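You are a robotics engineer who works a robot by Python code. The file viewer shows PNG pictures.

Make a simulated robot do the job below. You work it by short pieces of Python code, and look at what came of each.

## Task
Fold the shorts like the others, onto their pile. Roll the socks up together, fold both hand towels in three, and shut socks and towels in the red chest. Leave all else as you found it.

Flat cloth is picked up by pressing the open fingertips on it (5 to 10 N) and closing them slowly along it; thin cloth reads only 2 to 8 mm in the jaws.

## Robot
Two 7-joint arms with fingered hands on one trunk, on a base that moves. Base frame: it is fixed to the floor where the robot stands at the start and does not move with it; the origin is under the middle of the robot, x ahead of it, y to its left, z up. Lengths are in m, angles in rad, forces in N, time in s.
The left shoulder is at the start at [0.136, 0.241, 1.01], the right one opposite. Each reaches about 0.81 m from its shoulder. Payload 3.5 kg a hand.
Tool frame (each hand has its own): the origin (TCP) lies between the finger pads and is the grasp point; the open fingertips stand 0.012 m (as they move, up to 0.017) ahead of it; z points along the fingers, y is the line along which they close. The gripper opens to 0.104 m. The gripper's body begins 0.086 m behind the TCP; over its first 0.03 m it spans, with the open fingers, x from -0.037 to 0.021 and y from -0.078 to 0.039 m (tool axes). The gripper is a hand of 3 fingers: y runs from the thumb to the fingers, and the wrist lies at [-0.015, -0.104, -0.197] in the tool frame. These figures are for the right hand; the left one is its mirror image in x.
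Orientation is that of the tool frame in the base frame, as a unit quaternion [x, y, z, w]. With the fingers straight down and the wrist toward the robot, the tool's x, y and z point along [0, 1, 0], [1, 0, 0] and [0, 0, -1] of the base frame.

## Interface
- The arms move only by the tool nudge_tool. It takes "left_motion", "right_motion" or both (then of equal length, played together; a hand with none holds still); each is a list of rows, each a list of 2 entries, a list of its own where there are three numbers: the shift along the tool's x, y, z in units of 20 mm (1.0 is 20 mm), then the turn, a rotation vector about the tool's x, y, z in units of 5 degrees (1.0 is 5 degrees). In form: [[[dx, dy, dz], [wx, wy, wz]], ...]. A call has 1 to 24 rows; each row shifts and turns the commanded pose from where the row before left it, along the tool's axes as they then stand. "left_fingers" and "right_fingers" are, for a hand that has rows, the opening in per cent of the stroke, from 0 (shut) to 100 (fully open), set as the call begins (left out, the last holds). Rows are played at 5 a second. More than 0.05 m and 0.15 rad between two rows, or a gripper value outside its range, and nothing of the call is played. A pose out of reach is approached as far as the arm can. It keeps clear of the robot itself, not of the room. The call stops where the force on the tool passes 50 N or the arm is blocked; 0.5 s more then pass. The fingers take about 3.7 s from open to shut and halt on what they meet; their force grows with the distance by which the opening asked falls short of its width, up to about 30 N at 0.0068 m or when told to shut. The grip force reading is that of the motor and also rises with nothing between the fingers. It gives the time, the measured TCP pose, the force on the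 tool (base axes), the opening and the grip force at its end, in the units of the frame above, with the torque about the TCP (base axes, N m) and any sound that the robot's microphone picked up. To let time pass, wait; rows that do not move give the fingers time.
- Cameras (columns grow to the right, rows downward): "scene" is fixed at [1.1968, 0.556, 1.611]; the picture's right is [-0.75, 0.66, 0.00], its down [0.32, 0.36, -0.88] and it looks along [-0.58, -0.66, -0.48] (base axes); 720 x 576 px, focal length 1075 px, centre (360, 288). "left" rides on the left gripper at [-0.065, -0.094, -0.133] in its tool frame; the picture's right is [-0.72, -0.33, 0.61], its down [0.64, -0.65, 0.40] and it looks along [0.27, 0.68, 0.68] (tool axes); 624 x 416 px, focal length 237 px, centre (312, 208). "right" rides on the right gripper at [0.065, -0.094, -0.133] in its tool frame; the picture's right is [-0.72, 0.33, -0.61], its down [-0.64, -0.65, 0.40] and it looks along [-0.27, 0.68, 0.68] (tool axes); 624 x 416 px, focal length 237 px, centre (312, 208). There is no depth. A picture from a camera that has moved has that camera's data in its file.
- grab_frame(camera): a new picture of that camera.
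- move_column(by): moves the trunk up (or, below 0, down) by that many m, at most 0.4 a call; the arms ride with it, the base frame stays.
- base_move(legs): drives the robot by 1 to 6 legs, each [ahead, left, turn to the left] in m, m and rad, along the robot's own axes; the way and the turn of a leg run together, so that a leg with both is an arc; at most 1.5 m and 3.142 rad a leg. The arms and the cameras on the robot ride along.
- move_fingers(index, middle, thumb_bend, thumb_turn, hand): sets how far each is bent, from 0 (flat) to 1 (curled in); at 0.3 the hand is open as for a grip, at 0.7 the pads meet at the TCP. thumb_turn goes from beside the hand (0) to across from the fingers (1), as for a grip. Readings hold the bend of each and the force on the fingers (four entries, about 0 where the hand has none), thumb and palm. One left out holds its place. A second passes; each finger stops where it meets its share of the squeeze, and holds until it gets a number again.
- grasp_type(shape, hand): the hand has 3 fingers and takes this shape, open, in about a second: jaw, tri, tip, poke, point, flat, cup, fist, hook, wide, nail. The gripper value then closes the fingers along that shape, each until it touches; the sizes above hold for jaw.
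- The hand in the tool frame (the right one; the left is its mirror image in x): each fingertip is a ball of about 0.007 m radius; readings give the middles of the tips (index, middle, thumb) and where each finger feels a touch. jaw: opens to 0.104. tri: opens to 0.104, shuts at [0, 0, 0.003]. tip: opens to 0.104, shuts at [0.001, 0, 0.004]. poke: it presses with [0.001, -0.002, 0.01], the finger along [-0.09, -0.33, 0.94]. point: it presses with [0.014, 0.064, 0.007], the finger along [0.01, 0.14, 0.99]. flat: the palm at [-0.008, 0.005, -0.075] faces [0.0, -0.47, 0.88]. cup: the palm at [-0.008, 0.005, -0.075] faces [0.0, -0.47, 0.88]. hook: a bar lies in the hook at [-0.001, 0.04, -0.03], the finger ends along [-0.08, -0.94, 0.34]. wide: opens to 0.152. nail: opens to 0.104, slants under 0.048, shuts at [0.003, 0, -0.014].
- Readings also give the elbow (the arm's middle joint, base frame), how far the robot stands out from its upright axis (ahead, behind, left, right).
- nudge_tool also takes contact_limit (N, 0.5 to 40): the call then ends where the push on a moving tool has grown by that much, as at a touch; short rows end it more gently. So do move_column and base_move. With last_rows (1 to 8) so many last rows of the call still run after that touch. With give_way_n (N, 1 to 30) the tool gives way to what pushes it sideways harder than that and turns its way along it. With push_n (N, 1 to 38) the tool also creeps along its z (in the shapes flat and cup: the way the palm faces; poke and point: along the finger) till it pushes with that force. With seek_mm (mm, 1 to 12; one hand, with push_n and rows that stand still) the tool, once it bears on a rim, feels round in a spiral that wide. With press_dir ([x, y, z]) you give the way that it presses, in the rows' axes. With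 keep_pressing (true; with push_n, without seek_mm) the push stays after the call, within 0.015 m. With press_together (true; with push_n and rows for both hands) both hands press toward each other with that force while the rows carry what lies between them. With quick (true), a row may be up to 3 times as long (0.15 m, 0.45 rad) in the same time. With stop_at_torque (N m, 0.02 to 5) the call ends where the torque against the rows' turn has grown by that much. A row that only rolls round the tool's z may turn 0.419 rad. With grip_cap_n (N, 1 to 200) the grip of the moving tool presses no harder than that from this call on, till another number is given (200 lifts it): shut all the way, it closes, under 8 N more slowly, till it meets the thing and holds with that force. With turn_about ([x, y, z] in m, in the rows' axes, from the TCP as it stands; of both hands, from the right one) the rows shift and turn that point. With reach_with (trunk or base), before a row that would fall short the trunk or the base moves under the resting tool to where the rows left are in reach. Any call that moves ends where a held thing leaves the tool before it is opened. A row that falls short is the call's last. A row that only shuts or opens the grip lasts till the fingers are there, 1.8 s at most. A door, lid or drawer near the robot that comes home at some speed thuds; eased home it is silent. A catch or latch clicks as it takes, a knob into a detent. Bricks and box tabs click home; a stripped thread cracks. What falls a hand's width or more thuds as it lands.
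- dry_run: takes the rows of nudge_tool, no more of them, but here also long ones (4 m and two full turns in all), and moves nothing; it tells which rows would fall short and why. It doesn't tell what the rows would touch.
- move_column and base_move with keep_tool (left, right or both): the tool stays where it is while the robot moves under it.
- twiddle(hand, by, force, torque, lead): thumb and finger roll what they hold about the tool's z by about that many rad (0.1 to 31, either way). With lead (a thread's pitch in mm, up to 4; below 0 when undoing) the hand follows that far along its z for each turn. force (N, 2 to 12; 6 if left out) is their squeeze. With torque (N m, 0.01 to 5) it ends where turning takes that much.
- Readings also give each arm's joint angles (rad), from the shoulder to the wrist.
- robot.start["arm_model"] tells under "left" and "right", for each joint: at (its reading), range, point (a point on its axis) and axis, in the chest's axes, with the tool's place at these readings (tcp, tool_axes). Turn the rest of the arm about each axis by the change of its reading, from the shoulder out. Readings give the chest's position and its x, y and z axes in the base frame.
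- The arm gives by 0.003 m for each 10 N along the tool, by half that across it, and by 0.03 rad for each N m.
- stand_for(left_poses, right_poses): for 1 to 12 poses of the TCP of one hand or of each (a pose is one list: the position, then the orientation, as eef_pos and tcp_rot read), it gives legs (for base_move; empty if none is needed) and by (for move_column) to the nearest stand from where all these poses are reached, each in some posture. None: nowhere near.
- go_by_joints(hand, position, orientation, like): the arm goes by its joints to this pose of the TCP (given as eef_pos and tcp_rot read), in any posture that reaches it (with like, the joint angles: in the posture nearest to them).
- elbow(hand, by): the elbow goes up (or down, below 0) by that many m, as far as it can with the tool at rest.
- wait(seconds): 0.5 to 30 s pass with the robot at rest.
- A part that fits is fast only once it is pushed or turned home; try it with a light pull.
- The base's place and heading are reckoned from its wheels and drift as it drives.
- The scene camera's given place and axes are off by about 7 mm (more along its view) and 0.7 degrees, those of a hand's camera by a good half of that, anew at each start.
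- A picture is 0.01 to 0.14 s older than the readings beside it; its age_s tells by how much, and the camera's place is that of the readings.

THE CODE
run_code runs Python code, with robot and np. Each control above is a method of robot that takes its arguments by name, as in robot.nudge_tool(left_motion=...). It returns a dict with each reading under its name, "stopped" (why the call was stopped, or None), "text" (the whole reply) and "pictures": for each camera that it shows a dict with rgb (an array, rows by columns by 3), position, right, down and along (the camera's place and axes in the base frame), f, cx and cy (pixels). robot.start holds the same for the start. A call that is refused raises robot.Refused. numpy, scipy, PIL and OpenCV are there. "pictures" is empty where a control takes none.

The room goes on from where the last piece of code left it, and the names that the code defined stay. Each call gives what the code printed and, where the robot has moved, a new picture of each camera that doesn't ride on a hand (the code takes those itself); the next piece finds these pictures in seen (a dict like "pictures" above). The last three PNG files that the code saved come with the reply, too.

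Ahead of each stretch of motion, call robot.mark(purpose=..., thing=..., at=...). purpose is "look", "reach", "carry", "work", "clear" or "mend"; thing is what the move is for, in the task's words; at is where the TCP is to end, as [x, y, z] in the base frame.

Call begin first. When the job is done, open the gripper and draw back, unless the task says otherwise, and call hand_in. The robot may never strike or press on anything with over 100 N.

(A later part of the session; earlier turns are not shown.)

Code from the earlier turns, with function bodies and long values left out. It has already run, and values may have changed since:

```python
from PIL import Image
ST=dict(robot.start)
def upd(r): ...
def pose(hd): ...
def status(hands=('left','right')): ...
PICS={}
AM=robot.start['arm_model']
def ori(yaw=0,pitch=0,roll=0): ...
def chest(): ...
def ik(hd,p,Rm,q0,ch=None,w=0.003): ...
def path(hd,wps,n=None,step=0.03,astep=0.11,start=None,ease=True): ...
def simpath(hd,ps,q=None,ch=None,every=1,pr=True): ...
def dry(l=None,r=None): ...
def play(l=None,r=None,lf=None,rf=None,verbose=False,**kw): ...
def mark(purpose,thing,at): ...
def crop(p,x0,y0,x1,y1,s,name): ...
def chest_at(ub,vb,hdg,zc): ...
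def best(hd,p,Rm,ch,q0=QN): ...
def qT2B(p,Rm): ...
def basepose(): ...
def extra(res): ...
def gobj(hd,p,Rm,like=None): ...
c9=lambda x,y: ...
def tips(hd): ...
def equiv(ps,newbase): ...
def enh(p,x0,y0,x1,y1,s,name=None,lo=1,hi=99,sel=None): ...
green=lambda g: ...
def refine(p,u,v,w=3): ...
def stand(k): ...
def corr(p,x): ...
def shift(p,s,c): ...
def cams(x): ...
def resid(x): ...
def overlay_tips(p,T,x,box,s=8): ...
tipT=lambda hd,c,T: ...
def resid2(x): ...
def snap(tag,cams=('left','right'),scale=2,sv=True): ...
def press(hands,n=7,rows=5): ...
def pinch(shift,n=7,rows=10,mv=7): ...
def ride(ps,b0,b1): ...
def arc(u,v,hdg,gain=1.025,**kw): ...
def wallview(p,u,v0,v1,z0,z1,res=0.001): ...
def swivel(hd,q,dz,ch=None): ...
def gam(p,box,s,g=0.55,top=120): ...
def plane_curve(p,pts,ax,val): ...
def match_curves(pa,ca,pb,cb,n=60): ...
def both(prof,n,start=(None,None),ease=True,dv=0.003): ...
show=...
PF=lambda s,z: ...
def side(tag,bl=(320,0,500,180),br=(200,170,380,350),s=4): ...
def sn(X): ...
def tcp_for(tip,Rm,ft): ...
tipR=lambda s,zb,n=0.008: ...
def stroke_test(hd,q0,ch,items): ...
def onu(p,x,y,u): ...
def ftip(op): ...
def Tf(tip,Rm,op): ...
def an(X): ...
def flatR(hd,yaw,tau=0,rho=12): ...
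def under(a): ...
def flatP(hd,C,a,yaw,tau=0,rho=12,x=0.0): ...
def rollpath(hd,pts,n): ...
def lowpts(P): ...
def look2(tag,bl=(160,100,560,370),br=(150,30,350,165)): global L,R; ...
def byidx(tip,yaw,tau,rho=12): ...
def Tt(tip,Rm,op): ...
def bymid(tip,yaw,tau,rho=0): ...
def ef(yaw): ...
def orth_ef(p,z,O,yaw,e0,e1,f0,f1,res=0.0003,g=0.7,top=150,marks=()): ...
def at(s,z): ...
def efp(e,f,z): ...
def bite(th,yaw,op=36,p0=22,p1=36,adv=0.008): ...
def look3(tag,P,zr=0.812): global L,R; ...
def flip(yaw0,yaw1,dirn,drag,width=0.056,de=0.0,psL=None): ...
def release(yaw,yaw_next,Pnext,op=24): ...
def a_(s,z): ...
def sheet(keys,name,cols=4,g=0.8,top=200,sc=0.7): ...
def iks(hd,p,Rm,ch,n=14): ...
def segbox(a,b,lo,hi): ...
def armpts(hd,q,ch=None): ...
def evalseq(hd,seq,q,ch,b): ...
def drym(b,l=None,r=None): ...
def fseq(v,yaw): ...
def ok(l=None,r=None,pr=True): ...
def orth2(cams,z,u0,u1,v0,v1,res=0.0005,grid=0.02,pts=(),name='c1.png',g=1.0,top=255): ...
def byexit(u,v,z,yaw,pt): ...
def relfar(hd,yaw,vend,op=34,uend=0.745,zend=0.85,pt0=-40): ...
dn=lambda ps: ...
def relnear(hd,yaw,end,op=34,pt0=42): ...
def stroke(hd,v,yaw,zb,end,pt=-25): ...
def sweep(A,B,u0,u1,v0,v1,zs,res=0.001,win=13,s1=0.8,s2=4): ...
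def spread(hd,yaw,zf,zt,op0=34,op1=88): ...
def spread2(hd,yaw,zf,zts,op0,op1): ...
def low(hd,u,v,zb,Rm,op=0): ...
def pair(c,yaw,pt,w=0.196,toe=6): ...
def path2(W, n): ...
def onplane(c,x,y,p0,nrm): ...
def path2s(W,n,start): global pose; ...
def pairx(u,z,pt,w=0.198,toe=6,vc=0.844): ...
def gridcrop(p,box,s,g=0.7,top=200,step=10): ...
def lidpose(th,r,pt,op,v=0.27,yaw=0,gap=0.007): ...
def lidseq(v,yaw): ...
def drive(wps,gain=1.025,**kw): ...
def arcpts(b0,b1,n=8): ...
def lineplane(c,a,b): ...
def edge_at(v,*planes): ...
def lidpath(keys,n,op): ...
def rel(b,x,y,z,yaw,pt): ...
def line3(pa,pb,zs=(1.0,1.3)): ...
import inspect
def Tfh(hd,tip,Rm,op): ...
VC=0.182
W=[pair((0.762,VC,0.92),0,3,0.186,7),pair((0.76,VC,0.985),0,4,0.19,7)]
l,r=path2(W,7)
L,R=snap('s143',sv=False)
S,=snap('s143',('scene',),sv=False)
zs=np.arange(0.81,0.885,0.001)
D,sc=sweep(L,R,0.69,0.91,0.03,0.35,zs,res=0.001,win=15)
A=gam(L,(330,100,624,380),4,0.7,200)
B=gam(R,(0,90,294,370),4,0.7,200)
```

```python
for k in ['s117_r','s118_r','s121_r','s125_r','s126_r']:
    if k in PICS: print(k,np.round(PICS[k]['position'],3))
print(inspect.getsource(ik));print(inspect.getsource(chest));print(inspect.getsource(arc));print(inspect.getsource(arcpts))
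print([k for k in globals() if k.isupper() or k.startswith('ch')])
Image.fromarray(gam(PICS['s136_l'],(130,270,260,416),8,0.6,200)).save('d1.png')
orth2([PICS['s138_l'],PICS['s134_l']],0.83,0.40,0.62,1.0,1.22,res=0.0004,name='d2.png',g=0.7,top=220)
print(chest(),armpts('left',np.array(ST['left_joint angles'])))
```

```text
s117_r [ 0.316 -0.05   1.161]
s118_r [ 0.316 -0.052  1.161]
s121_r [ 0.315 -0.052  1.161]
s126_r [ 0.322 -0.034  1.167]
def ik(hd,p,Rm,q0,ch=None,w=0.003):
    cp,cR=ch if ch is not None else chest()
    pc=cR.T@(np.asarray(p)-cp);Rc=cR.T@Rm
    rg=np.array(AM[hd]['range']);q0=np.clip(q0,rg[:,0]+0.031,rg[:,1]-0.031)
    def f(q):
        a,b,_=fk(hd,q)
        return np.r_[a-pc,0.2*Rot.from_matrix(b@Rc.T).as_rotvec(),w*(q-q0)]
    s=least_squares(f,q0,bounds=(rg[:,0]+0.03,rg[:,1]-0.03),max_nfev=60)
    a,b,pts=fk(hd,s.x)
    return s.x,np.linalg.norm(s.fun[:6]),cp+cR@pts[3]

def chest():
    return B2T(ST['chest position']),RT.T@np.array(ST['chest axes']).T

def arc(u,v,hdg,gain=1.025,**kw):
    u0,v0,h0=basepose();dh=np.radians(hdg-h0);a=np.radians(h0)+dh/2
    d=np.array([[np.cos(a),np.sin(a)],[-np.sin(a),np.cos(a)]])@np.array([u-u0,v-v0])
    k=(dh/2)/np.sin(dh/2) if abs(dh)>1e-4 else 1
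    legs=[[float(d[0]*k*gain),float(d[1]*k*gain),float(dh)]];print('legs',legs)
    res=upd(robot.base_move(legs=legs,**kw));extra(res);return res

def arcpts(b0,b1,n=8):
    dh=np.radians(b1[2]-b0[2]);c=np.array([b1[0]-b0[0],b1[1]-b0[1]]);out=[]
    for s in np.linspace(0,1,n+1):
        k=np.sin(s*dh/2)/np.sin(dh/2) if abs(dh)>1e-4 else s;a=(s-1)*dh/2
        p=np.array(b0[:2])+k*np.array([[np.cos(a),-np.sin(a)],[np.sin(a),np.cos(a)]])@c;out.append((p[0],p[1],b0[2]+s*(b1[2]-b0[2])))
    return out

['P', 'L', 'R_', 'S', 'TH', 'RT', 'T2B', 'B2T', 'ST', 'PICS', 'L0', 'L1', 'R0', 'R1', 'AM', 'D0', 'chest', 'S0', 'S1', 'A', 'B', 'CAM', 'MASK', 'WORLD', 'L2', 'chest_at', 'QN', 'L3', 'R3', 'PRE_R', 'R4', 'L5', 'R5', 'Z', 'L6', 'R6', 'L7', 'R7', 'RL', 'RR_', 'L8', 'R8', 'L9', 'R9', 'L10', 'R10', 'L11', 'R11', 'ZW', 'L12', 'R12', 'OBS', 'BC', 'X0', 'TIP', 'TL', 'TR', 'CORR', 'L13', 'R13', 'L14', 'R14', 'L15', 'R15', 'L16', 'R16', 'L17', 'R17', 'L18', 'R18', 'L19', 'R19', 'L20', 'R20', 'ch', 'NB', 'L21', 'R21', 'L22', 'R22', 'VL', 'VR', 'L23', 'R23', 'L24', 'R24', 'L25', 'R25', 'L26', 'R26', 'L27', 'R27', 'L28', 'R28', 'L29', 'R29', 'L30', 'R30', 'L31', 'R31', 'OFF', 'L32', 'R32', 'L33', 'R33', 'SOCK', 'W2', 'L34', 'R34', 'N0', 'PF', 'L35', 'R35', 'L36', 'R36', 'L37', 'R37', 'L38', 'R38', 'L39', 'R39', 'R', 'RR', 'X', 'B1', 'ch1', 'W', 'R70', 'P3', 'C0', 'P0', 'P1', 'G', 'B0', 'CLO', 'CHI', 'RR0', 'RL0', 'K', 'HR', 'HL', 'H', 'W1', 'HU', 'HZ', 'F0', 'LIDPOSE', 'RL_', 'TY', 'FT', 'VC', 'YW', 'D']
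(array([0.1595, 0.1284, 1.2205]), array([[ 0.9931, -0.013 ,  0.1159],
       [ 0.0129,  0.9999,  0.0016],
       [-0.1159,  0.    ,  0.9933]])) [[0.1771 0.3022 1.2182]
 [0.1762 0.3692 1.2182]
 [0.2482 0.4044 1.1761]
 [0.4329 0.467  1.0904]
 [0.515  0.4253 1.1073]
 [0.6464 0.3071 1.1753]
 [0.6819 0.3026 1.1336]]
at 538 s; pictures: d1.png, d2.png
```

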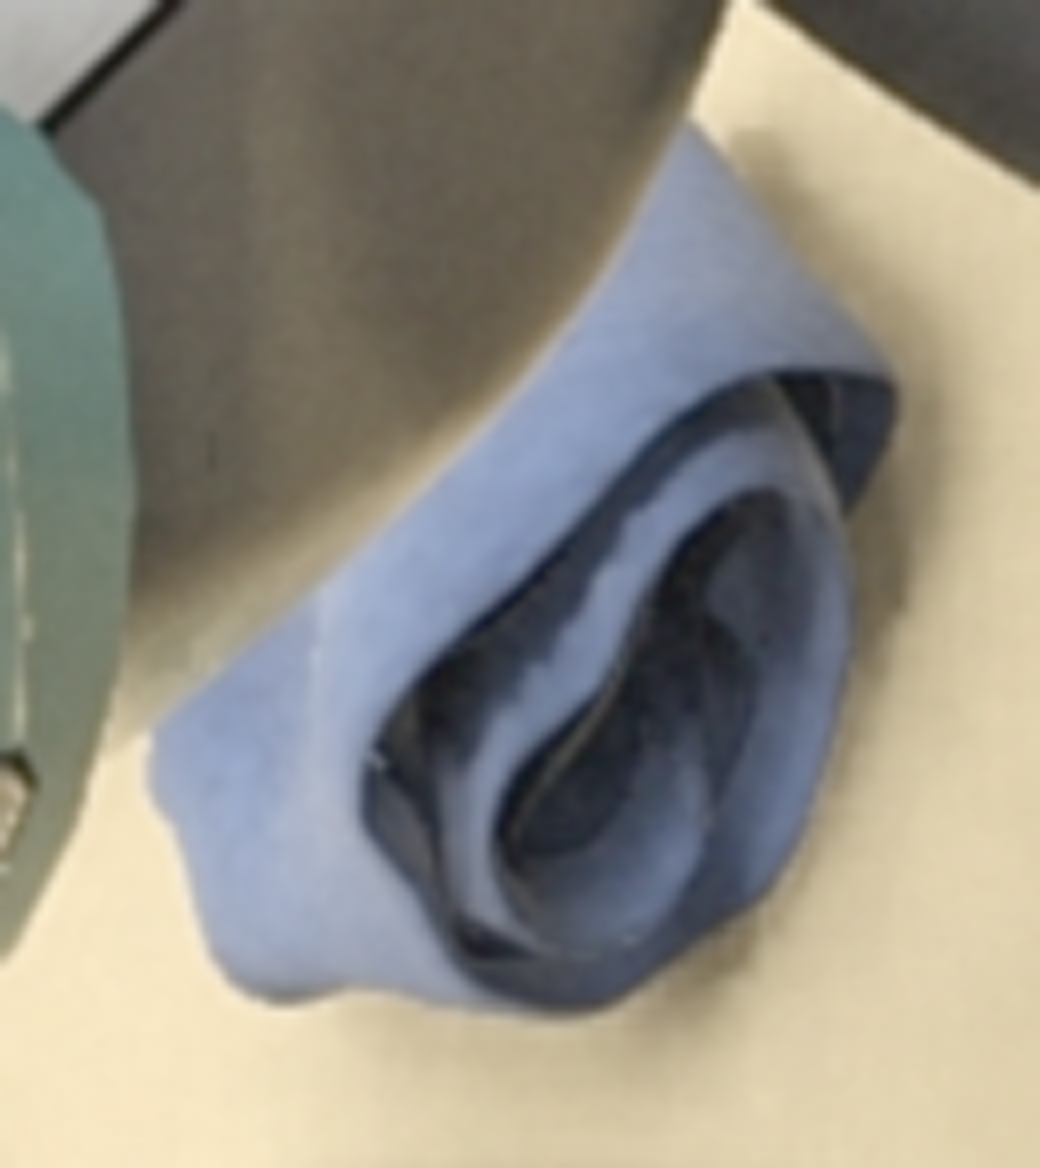

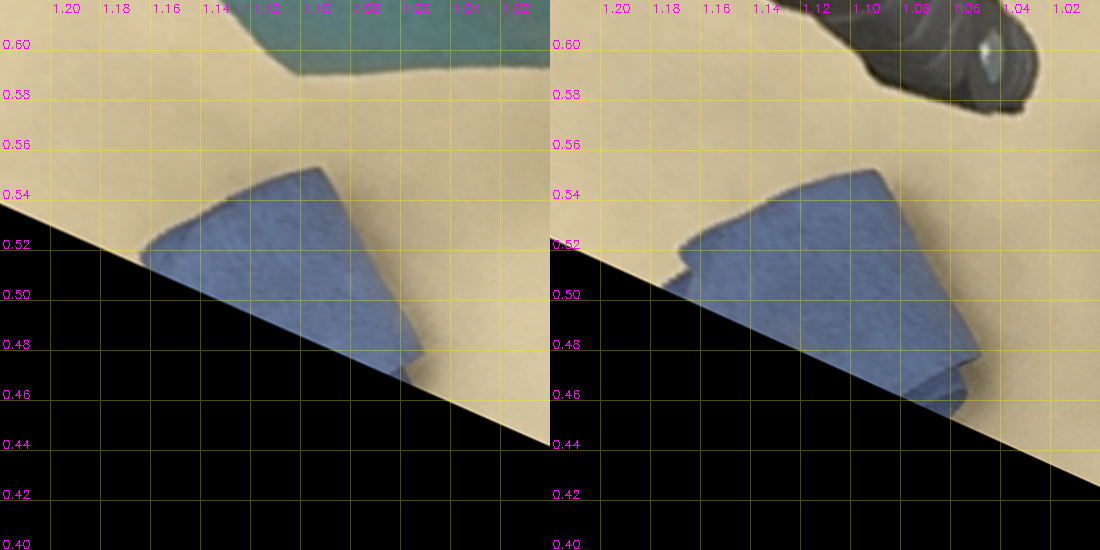

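```python
rg=np.array(AM['left']['range'])
def chain(hd,q,poses,ch):
    w=0;mm=9;ez=9
    for p,Rm in poses:
        q,e,el=ik(hd,p,Rm,q,ch);w=max(w,e);mm=min(mm,np.minimum(q-rg[:,0],rg[:,1]-q).min());ez=min(ez,el[2])
    return q,w,mm,el
q0=np.array(ST['left_joint angles']);b0=basepose()
for h in (0,-15,-30):
  for vb in (0.85,0.95,1.05,1.15):
    b=(0.085,vb,h);ch=chest_at(*b,1.22)
    st=ride(pose('left'),b0,b)
    ps=path('left',[((0.50,1.11,0.99),ori(-61,8)),((0.50,1.11,0.82),ori(-61,5))],n=10,start=st)
    q,w,mm,el=chain('left',q0,ps,ch);print(h,vb,q.round(2),round(w,4),round(mm,2),el.round(2))
```

```text
0 0.85 [ 0.41  1.08 -0.69  1.85  1.49 -0.78 -0.73] 0.0001 0.35 [0.21 1.35 1.07]
0 0.95 [ 0.54  0.89 -0.86  1.95  1.11 -0.83 -0.34] 0.0 0.26 [0.25 1.41 1.04]
0 1.05 [ 0.67  0.64 -1.04  1.92  0.82 -0.91 -0.05] 0.0 0.28 [0.29 1.45 1.01]
0 1.15 [ 0.78  0.37 -1.19  1.79  0.65 -0.96  0.15] 0.0 0.42 [0.33 1.48 0.99]
-15 0.85 [ 0.82  1.59 -1.51  2.01  2.06 -0.2  -1.06] 0.0002 0.18 [0.3  1.35 1.2 ]
-15 0.95 [ 0.35  1.33 -0.91  2.14  0.93 -0.44  0.06] 0.0001 0.06 [0.32 1.43 1.13]
-15 1.05 [ 0.42  0.97 -0.88  2.15  0.68 -0.79  0.21] 0.0 0.06 [0.34 1.48 1.04]
-15 1.15 [ 0.61  0.66 -1.05  2.03  0.51 -0.97  0.36] 0.0 0.18 [0.38 1.49 1.  ]
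-30 0.85 [ 0.77  1.86 -1.82  2.06  0.88  0.26  0.14] 0.0001 0.03 [0.37 1.31 1.26]
-30 0.95 [-0.46  1.81 -0.6   2.25  2.16  0.4  -0.95] 0.019 0.03 [0.45 1.36 1.25]
-30 1.05 [ 0.31  1.39 -1.04  2.31  0.17 -0.55  0.95] 0.0326 0.03 [0.43 1.47 1.14]
-30 1.15 [ 0.31  0.95 -0.84  2.24  0.36 -0.92  0.6 ] 0.0174 0.03 [0.42 1.5  1.03]
at 538 s; pictures: none, as the robot has not moved
```

```python
b0=basepose();b1=(0.07,1.02,0)
Pl=ride((np.array([0.50,1.11,0.995]),ori(-61,6)),b1,b0);Pr=rel(b0,0.40,-0.20,1.03,8,10)
W=[((np.array([0.70,0.27,1.015]),ori(-20,6)),(np.array([0.70,0.05,1.02]),ori(7,6))),(Pl,Pr)]
l,r=path2(W,13)
for hd,ps_ in(('left',l),('right',r)): print(simpath(hd,ps_,pr=False))
mark('reach','socks',(0.50,1.11,0.995))
play(l,r,lf=100);status()
drive([b1]);status()
L,R=snap('s144',sv=False);show(L,R,'c1.png',0.8,200)
orth2([L,R],0.825,0.40,0.62,1.0,1.22,res=0.0004,name='c2.png',g=0.7,top=220)
```

```text
(array([ 0.924 ,  0.7369, -0.7903,  2.1616,  1.1634, -1.2695,  0.0498]), np.float64(7.565039785269292e-06), np.float64(1.0689686324816137))
(array([ 0.9776,  0.9478, -0.7746,  2.4833,  0.8035, -1.6509,  1.0325]), np.float64(0.029219170634085283), np.float64(1.0899461704164208))
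>> right hand out of reach, approached as far as the arm can: row 11 (row 11: joint 4 at its end (1 is at the shoulder); short by 0.003 m and 0.0 rad) | left joints allow a turn about the tool's z of: [3.316, -2.443] | right joints allow a turn about the tool's z of: [0.349, -4.363]
t 540.6 stopped None
left p [0.5655 0.2353 1.0011] y [ 0.57 -0.82  0.1 ] z [ 0.06 -0.08 -1.  ] F [-1.3 -1.1  0.5] gap 0.0966 gf 0.0 elb [0.36 0.56 1.08] q [ 0.96  0.73 -0.8   2.13  1.12 -1.28  0.12]
right p [ 0.5483 -0.0457  1.0284] y [0.98 0.14 0.17] z [ 0.17  0.03 -0.99] F [-0.2  0.3 -0.2] gap 0.0439 gf 0.1 elb [ 0.35 -0.33  1.09] q [ 0.94  0.89 -0.82  2.51  0.63 -1.66  1.07]
base [0.1164 0.1326] 0.01 chest [0.1597 0.1286 1.2208] out [0.51, 0.24, 0.5, 0.53] travel [-0.315, 0.439]
legs [[-0.043  0.91  -0.01 ]]
t 545.8 stopped None
left p [0.5188 1.1586 1.0011] y [ 0.56 -0.82  0.1 ] z [ 0.06 -0.08 -1.  ] F [-1.3 -0.2  0.1] gap 0.0966 gf 0.1 elb [0.32 1.48 1.08] q [ 0.96  0.73 -0.8   2.13  1.12 -1.28  0.12]
right p [0.4982 0.8777 1.0285] y [0.98 0.13 0.17] z [ 0.17  0.03 -0.99] F [-0.8  0.2  0.1] gap 0.0439 gf 0.1 elb [0.3  0.6  1.09] q [ 0.94  0.89 -0.82  2.51  0.63 -1.66  1.07]
base [0.0677 1.0559] 0.0 chest [0.1116 1.0563 1.2208] out [0.51, 0.24, 0.5, 0.53] travel [-0.315, 0.439]
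at 546 s; pictures: scene, c1.png, c2.png
```

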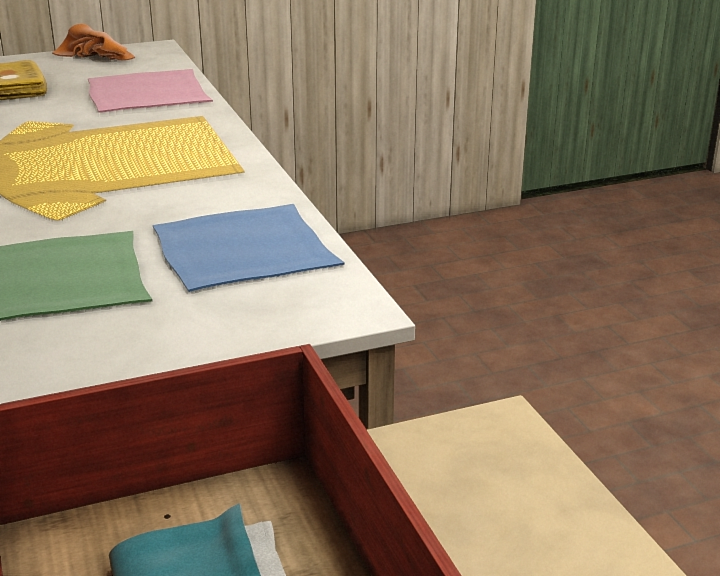

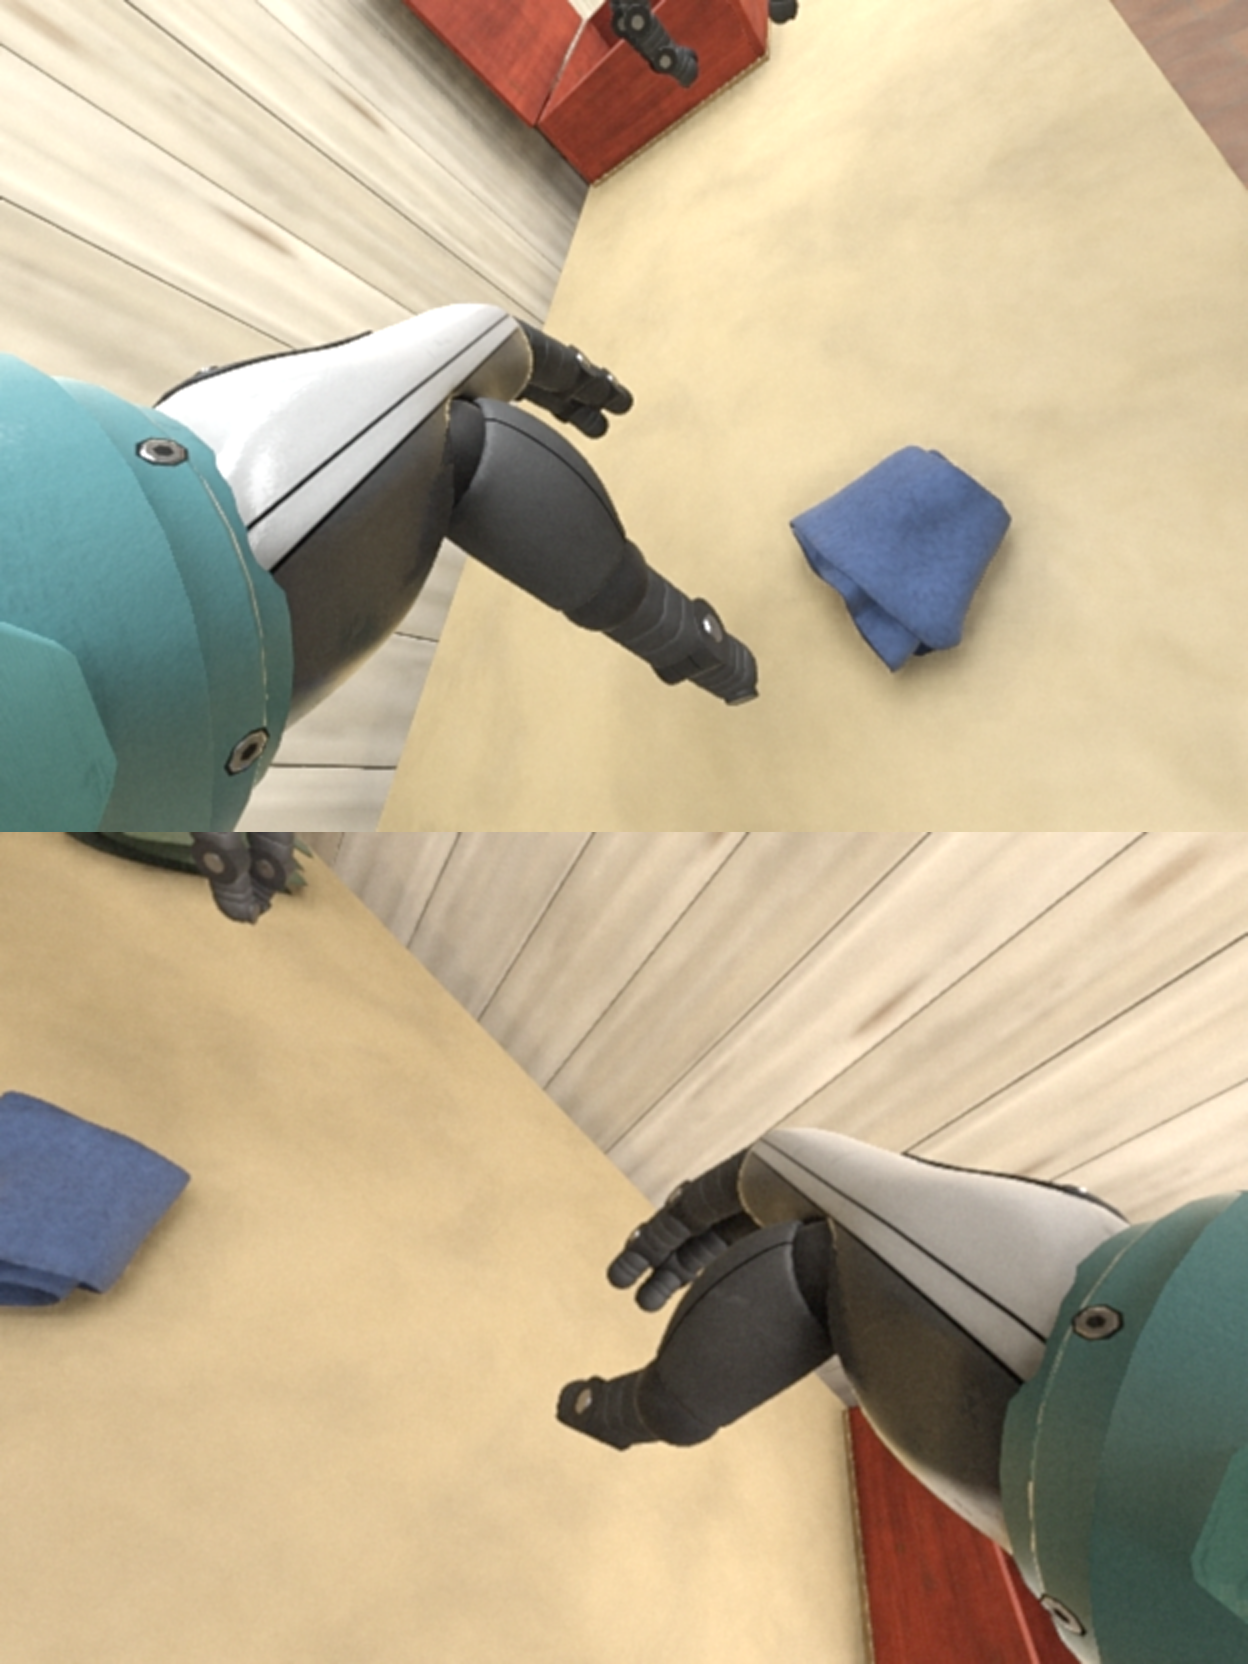

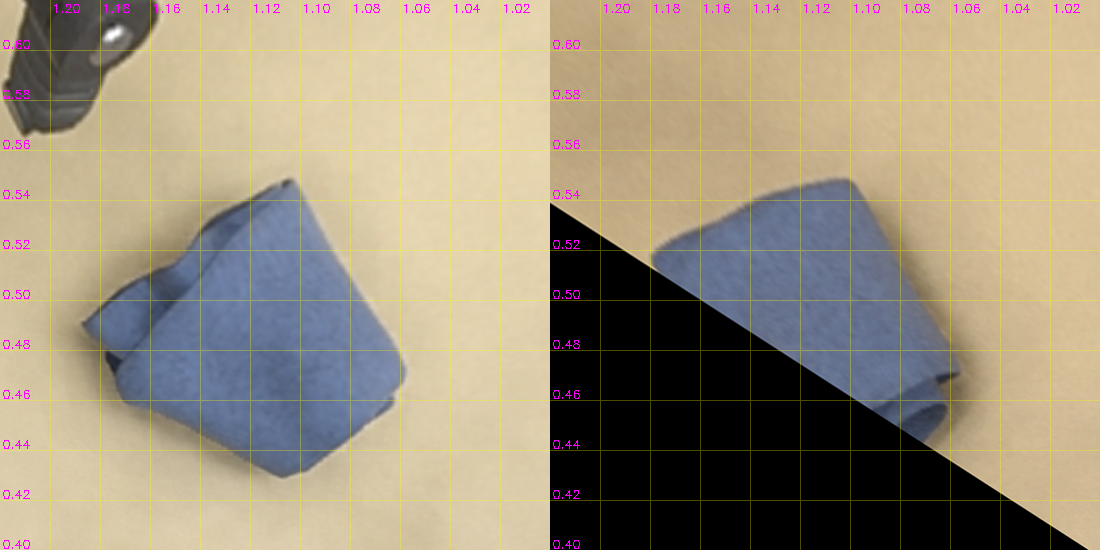

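```python
print(L['position'],ST['left_fingertips'],tips('left'))
Image.fromarray(gam(L,(380,210,520,350),8,0.6,160)).save('d1.png')
lst=[k for k in PICS if k[1:].split('_')[0].isdigit() and 70<=int(k[1:].split('_')[0])<=103]
for k in lst:
    p=PICS[k];d=np.array([0.49,1.11,0.82])-p['position'];z=d@p['along']
    if z>0:
        x=p['cx']+p['f']*(d@p['right'])/z;y=p['cy']+p['f']*(d@p['down'])/z
        if 0<x<624 and 0<y<416: print(k,np.round(p['position'],2),round(x),round(y),round(z,2))
```

```text
[0.4067 1.214  1.1281] [[-0.006, 0.0592, 0.003], [0.0112, 0.0598, 0.0042], [-0.0004, -0.0584, 0.0025]] [[0.5474 1.1064 1.004 ]
 [0.562  1.1155 1.0029]
 [0.4858 1.2061 0.9928]]
s70_l [0.26 1.06 0.94] 262 280 0.24
s70_r [0.6  0.84 0.87] 269 204 0.29
s71_l [0.26 1.06 0.94] 262 280 0.24
s71_r [0.6  0.84 0.84] 268 199 0.29
s72_l [0.26 1.06 0.94] 260 279 0.25
s72_r [0.6  0.84 0.86] 273 198 0.29
s73_l [0.23 1.17 0.94] 269 254 0.29
s73_r [0.49 1.02 1.02] 370 143 0.21
s74_l [0.23 1.17 0.94] 269 254 0.29
s74_r [0.46 1.06 0.99] 358 182 0.18
s75_l [0.23 1.17 0.94] 269 254 0.29
s75_r [0.58 0.91 1.01] 273 195 0.28
s76_l [0.23 1.17 0.94] 269 253 0.29
s76_r [0.61 0.86 0.87] 277 188 0.27
s77_l [0.19 1.19 0.95] 260 245 0.33
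s77_r [0.45 1.05 0.99] 357 199 0.18
s78_l [0.19 1.19 0.95] 260 244 0.33
s78_r [0.6  0.92 1.01] 278 207 0.28
s79_l [0.19 1.19 0.95] 260 245 0.33
s79_r [0.62 0.87 0.87] 288 197 0.28
s80_l [0.19 1.19 0.95] 260 245 0.33
s80_r [0.44 1.05 0.99] 359 216 0.18
s81_l [0.19 1.19 0.95] 260 245 0.33
s81_r [0.59 0.92 1.01] 284 215 0.29
s82_l [0.19 1.19 0.95] 260 245 0.33
s82_r [0.59 0.89 0.91] 308 205 0.25
s83_l [0.17 1.22 0.96] 266 233 0.36
s83_r [0.45 1.05 1.03] 341 191 0.22
s84_l [0.17 1.22 0.96] 266 233 0.36
s84_r [0.42 1.09 0.99] 316 230 0.19
s85_l [0.17 1.22 0.96] 266 233 0.36
s85_r [0.45 0.96 1.07] 261 247 0.28
s86_r [0.39 0.36 1.07] 330 52 0.67
at 546 s; pictures: d1.png
```

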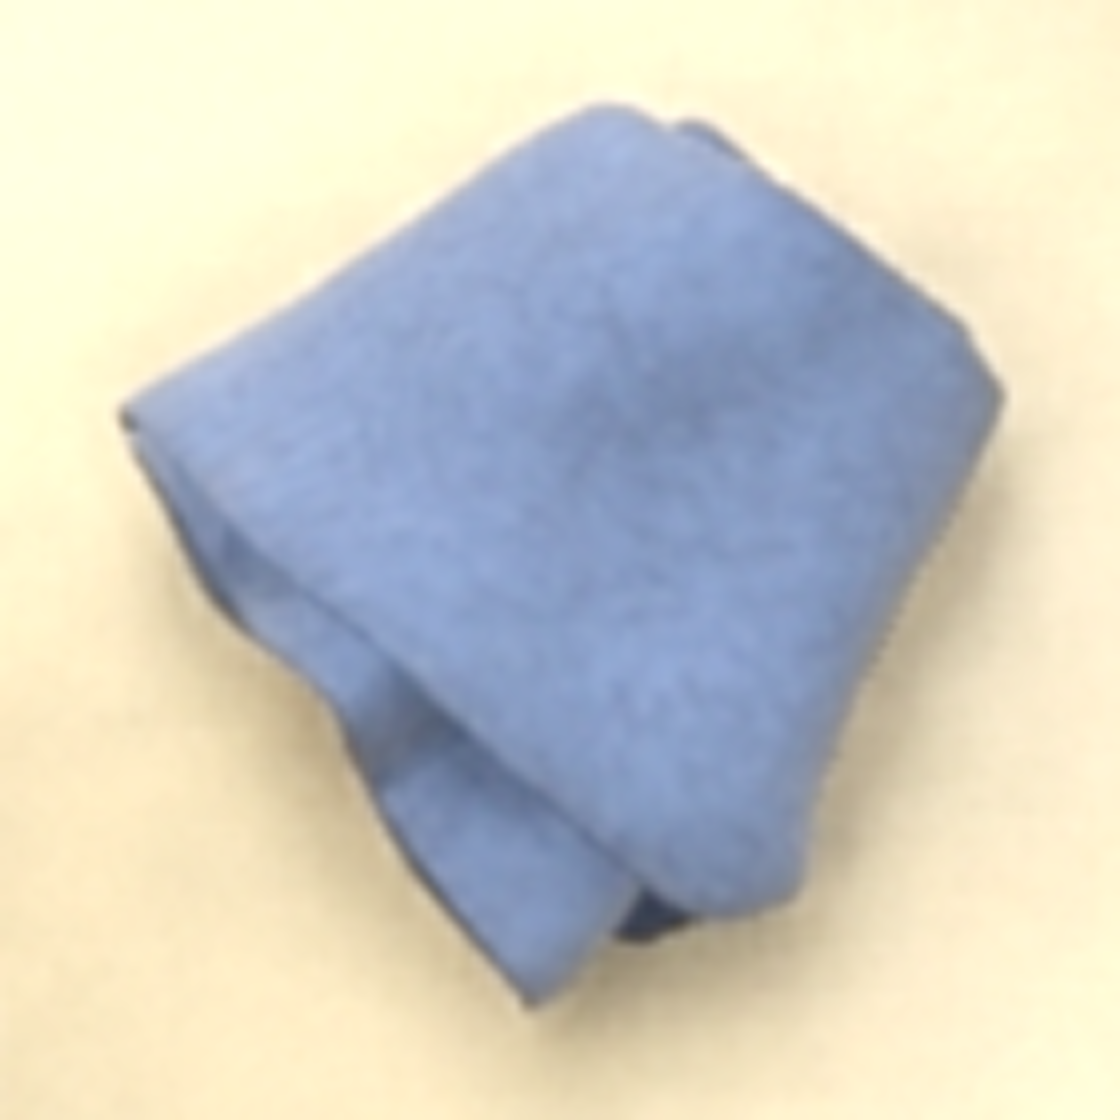

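```python
orth2([PICS['s81_r'],PICS['s83_r'],PICS['s85_r']],0.812,0.40,0.66,0.94,1.22,res=0.0006,name='d1.png',g=0.7,top=220)
Image.fromarray(np.vstack([gam(PICS['s84_r'],(150,100,500,350),3,0.7,200),gam(PICS['s85_r'],(150,120,500,370),3,0.7,200)])).save('d2.png')
```

```text
at 546 s; pictures: d1.png, d2.png
```

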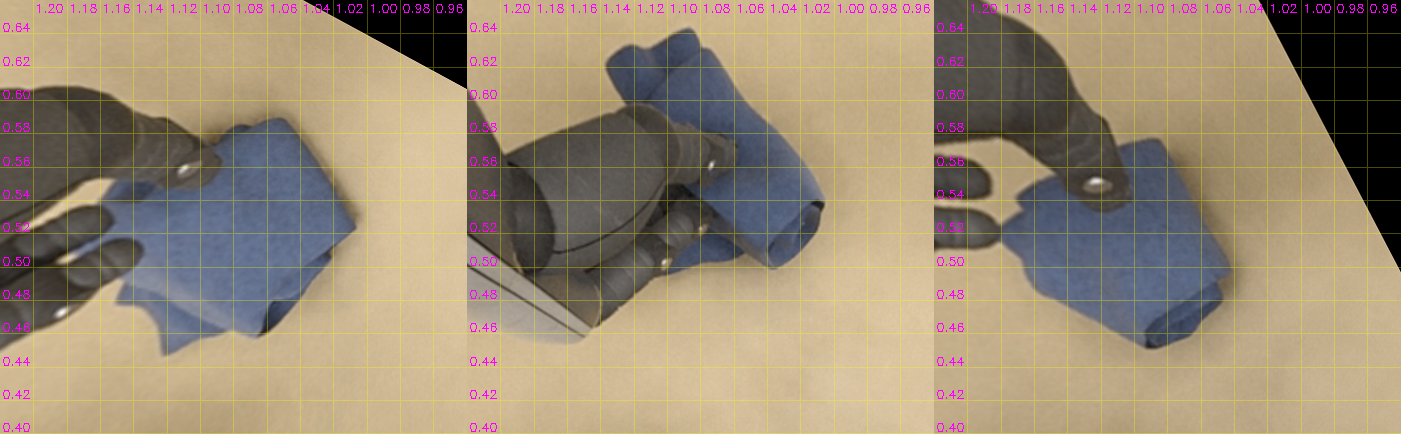

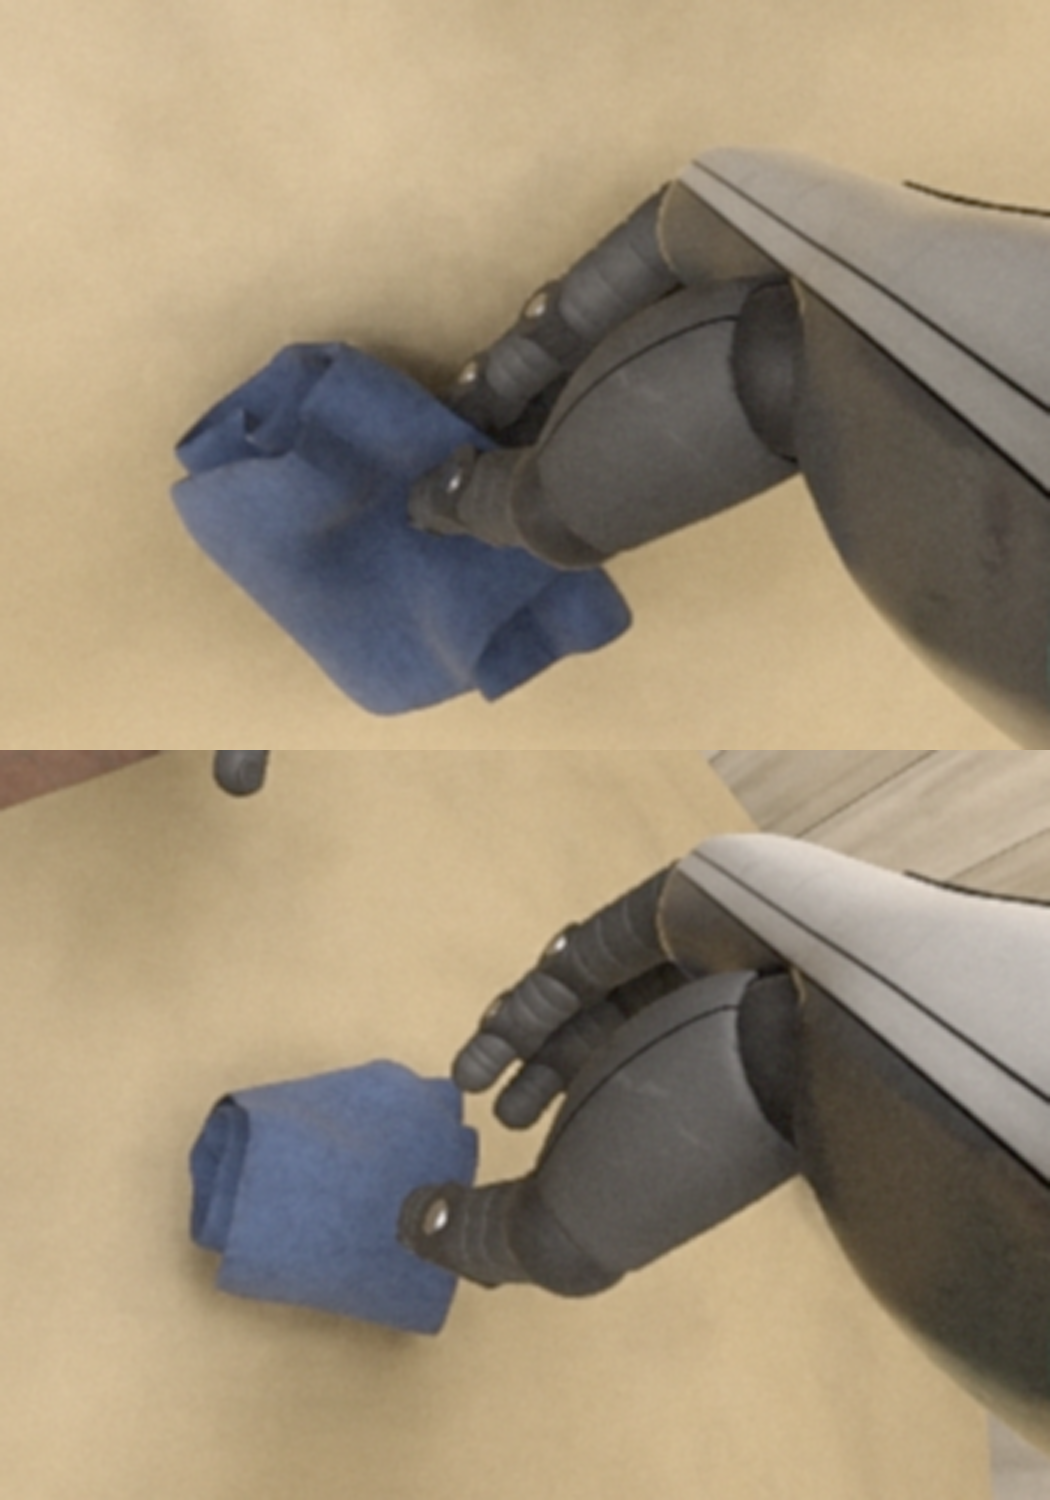

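```python
YS=-52;CS=np.array([0.4845,1.1185,0.8145])
l=path('left',[(CS+[0.004,0.005,0.10],ori(YS,2)),(CS+[0,0,0.043],ori(YS,1))],n=8)
print(simpath('left',l,pr=False))
mark('reach','socks',CS);play(l);status(['left']);print(tips('left'))
L,R=snap('s145',sv=False);show(L,R,'c1.png',0.8,200)
orth2([L,PICS['s144_l']],0.82,0.40,0.62,1.0,1.22,res=0.0004,pts=tips('left'),name='c2.png',g=0.7,top=220)
```

```text
(array([ 0.7143,  0.6163, -1.0109,  2.0447,  0.7034, -1.1378,  0.226 ]), np.float64(9.553448023840847e-06), np.float64(1.0119550317409918))
>> left joints allow a turn about the tool's z of: [3.491, -1.571]
t 547.7 stopped None
left p [0.4841 1.1183 0.857 ] y [ 0.62 -0.79  0.02] z [ 0.01 -0.01 -1.  ] F [-0.5 -0.4  0.1] gap 0.0966 gf 0.0 elb [0.29 1.45 1.01] q [ 0.71  0.61 -1.01  2.04  0.7  -1.14  0.23]
base [0.0677 1.0561] 0.0 chest [0.1116 1.0562 1.2208] out [0.49, 0.24, 0.47, 0.53] travel [-0.315, 0.439]
[[0.516  1.068  0.855 ]
 [0.5299 1.0781 0.8537]
 [0.4478 1.1639 0.8536]]
at 548 s; pictures: scene, c1.png, c2.png
```

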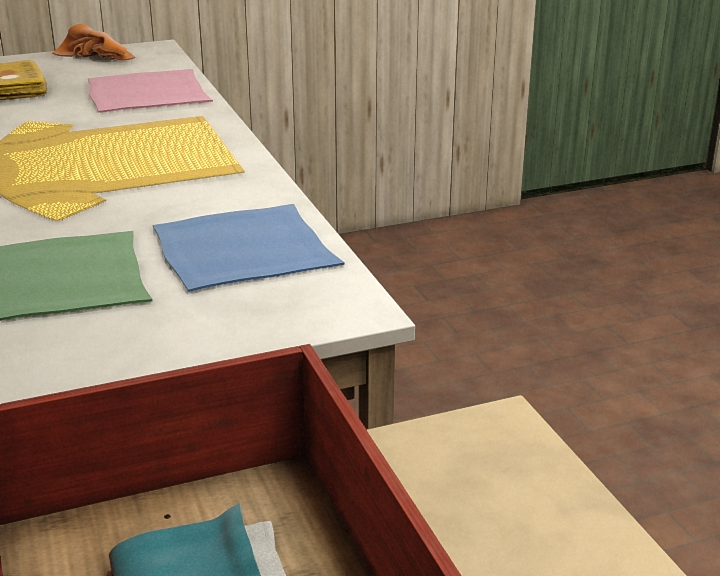

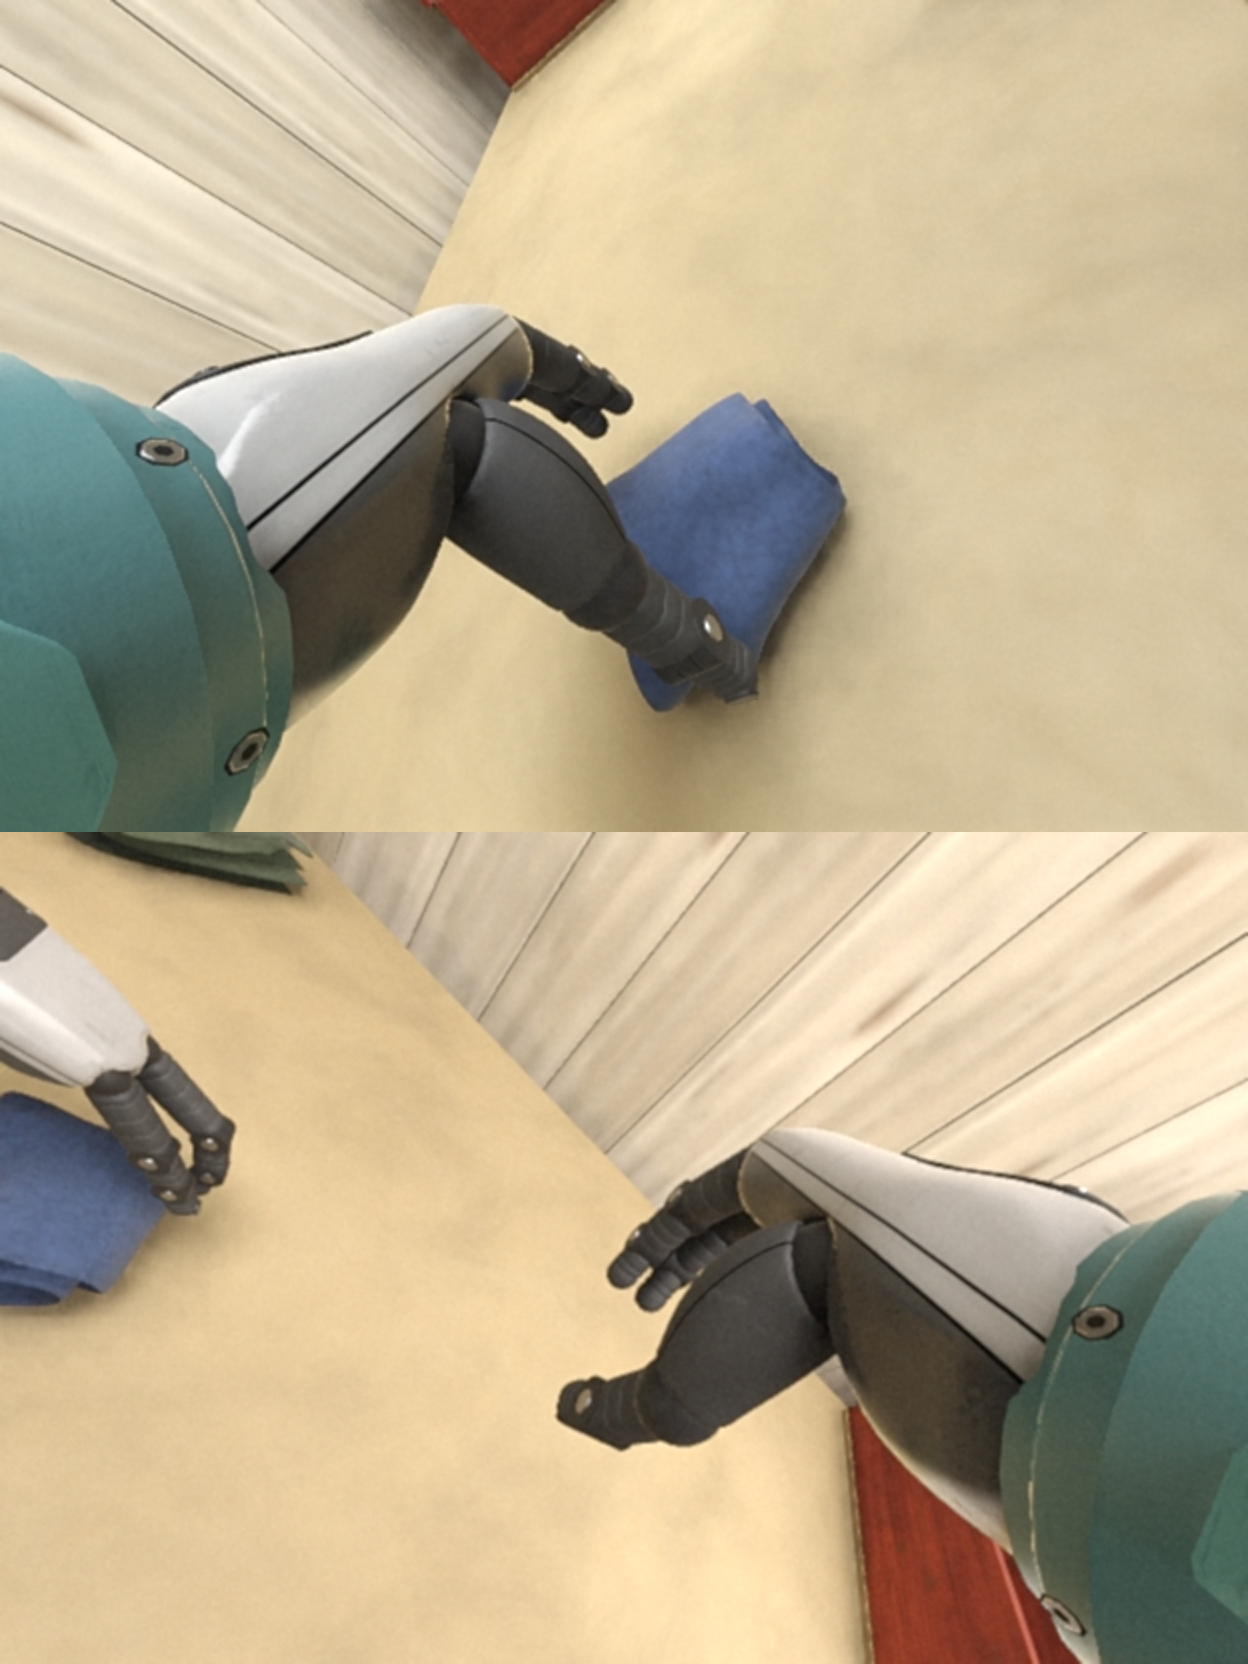

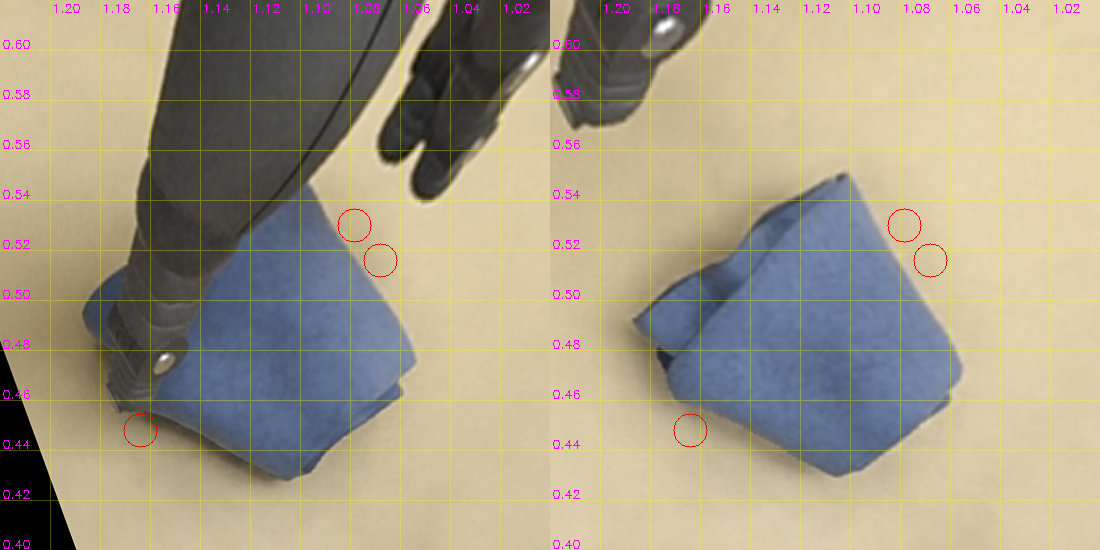

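```python
CS=np.array([0.4800,1.1160,0.8150])
l=path('left',[(CS,ori(YS,0.5))],n=4)
play(l);status(['left'])
l=[(CS+[0,0,-0.0005],ori(YS,0.5))]*11
play(l,lf=42,grip_cap_n=6);status(['left']);print(tips('left'),ST['left_finger forces'])
L,R=snap('s146',sv=False);show(L,R,'c1.png',0.7,200)
```

```text
>> left joints allow a turn about the tool's z of: [3.316, -1.745]
t 551.0 stopped None
left p [0.4806 1.1164 0.8154] y [ 0.62 -0.79  0.01] z [ 0.01 -0.01 -1.  ] F [-0.6 -0.4  0.2] gap 0.0966 gf 0.1 elb [0.28 1.45 1.  ] q [ 0.65  0.6  -1.04  1.96  0.63 -1.05  0.2 ]
base [0.0677 1.0561] 0.0 chest [0.1116 1.0561 1.2208] out [0.49, 0.24, 0.46, 0.53] travel [-0.315, 0.439]
>> left joints allow a turn about the tool's z of: [3.316, -1.745]
t 553.7 stopped None
left p [0.4806 1.1164 0.8146] y [ 0.61 -0.79  0.  ] z [ 0. -0. -1.] F [-0.2 -0.7  0.8] gap 0.0374 gf 0.6 elb [0.28 1.45 1.  ] q [ 0.65  0.59 -1.05  1.96  0.65 -1.05  0.18]
base [0.0677 1.0561] 0.0 chest [0.1116 1.0561 1.2208] out [0.49, 0.24, 0.46, 0.53] travel [-0.315, 0.439]
[[0.4918 1.0925 0.8105]
 [0.5045 1.1025 0.8113]
 [0.4627 1.1375 0.8116]] [0.0, 0.0, 0.1, 0.0, 0.0, 0.0]
at 554 s; pictures: scene, c1.png
```

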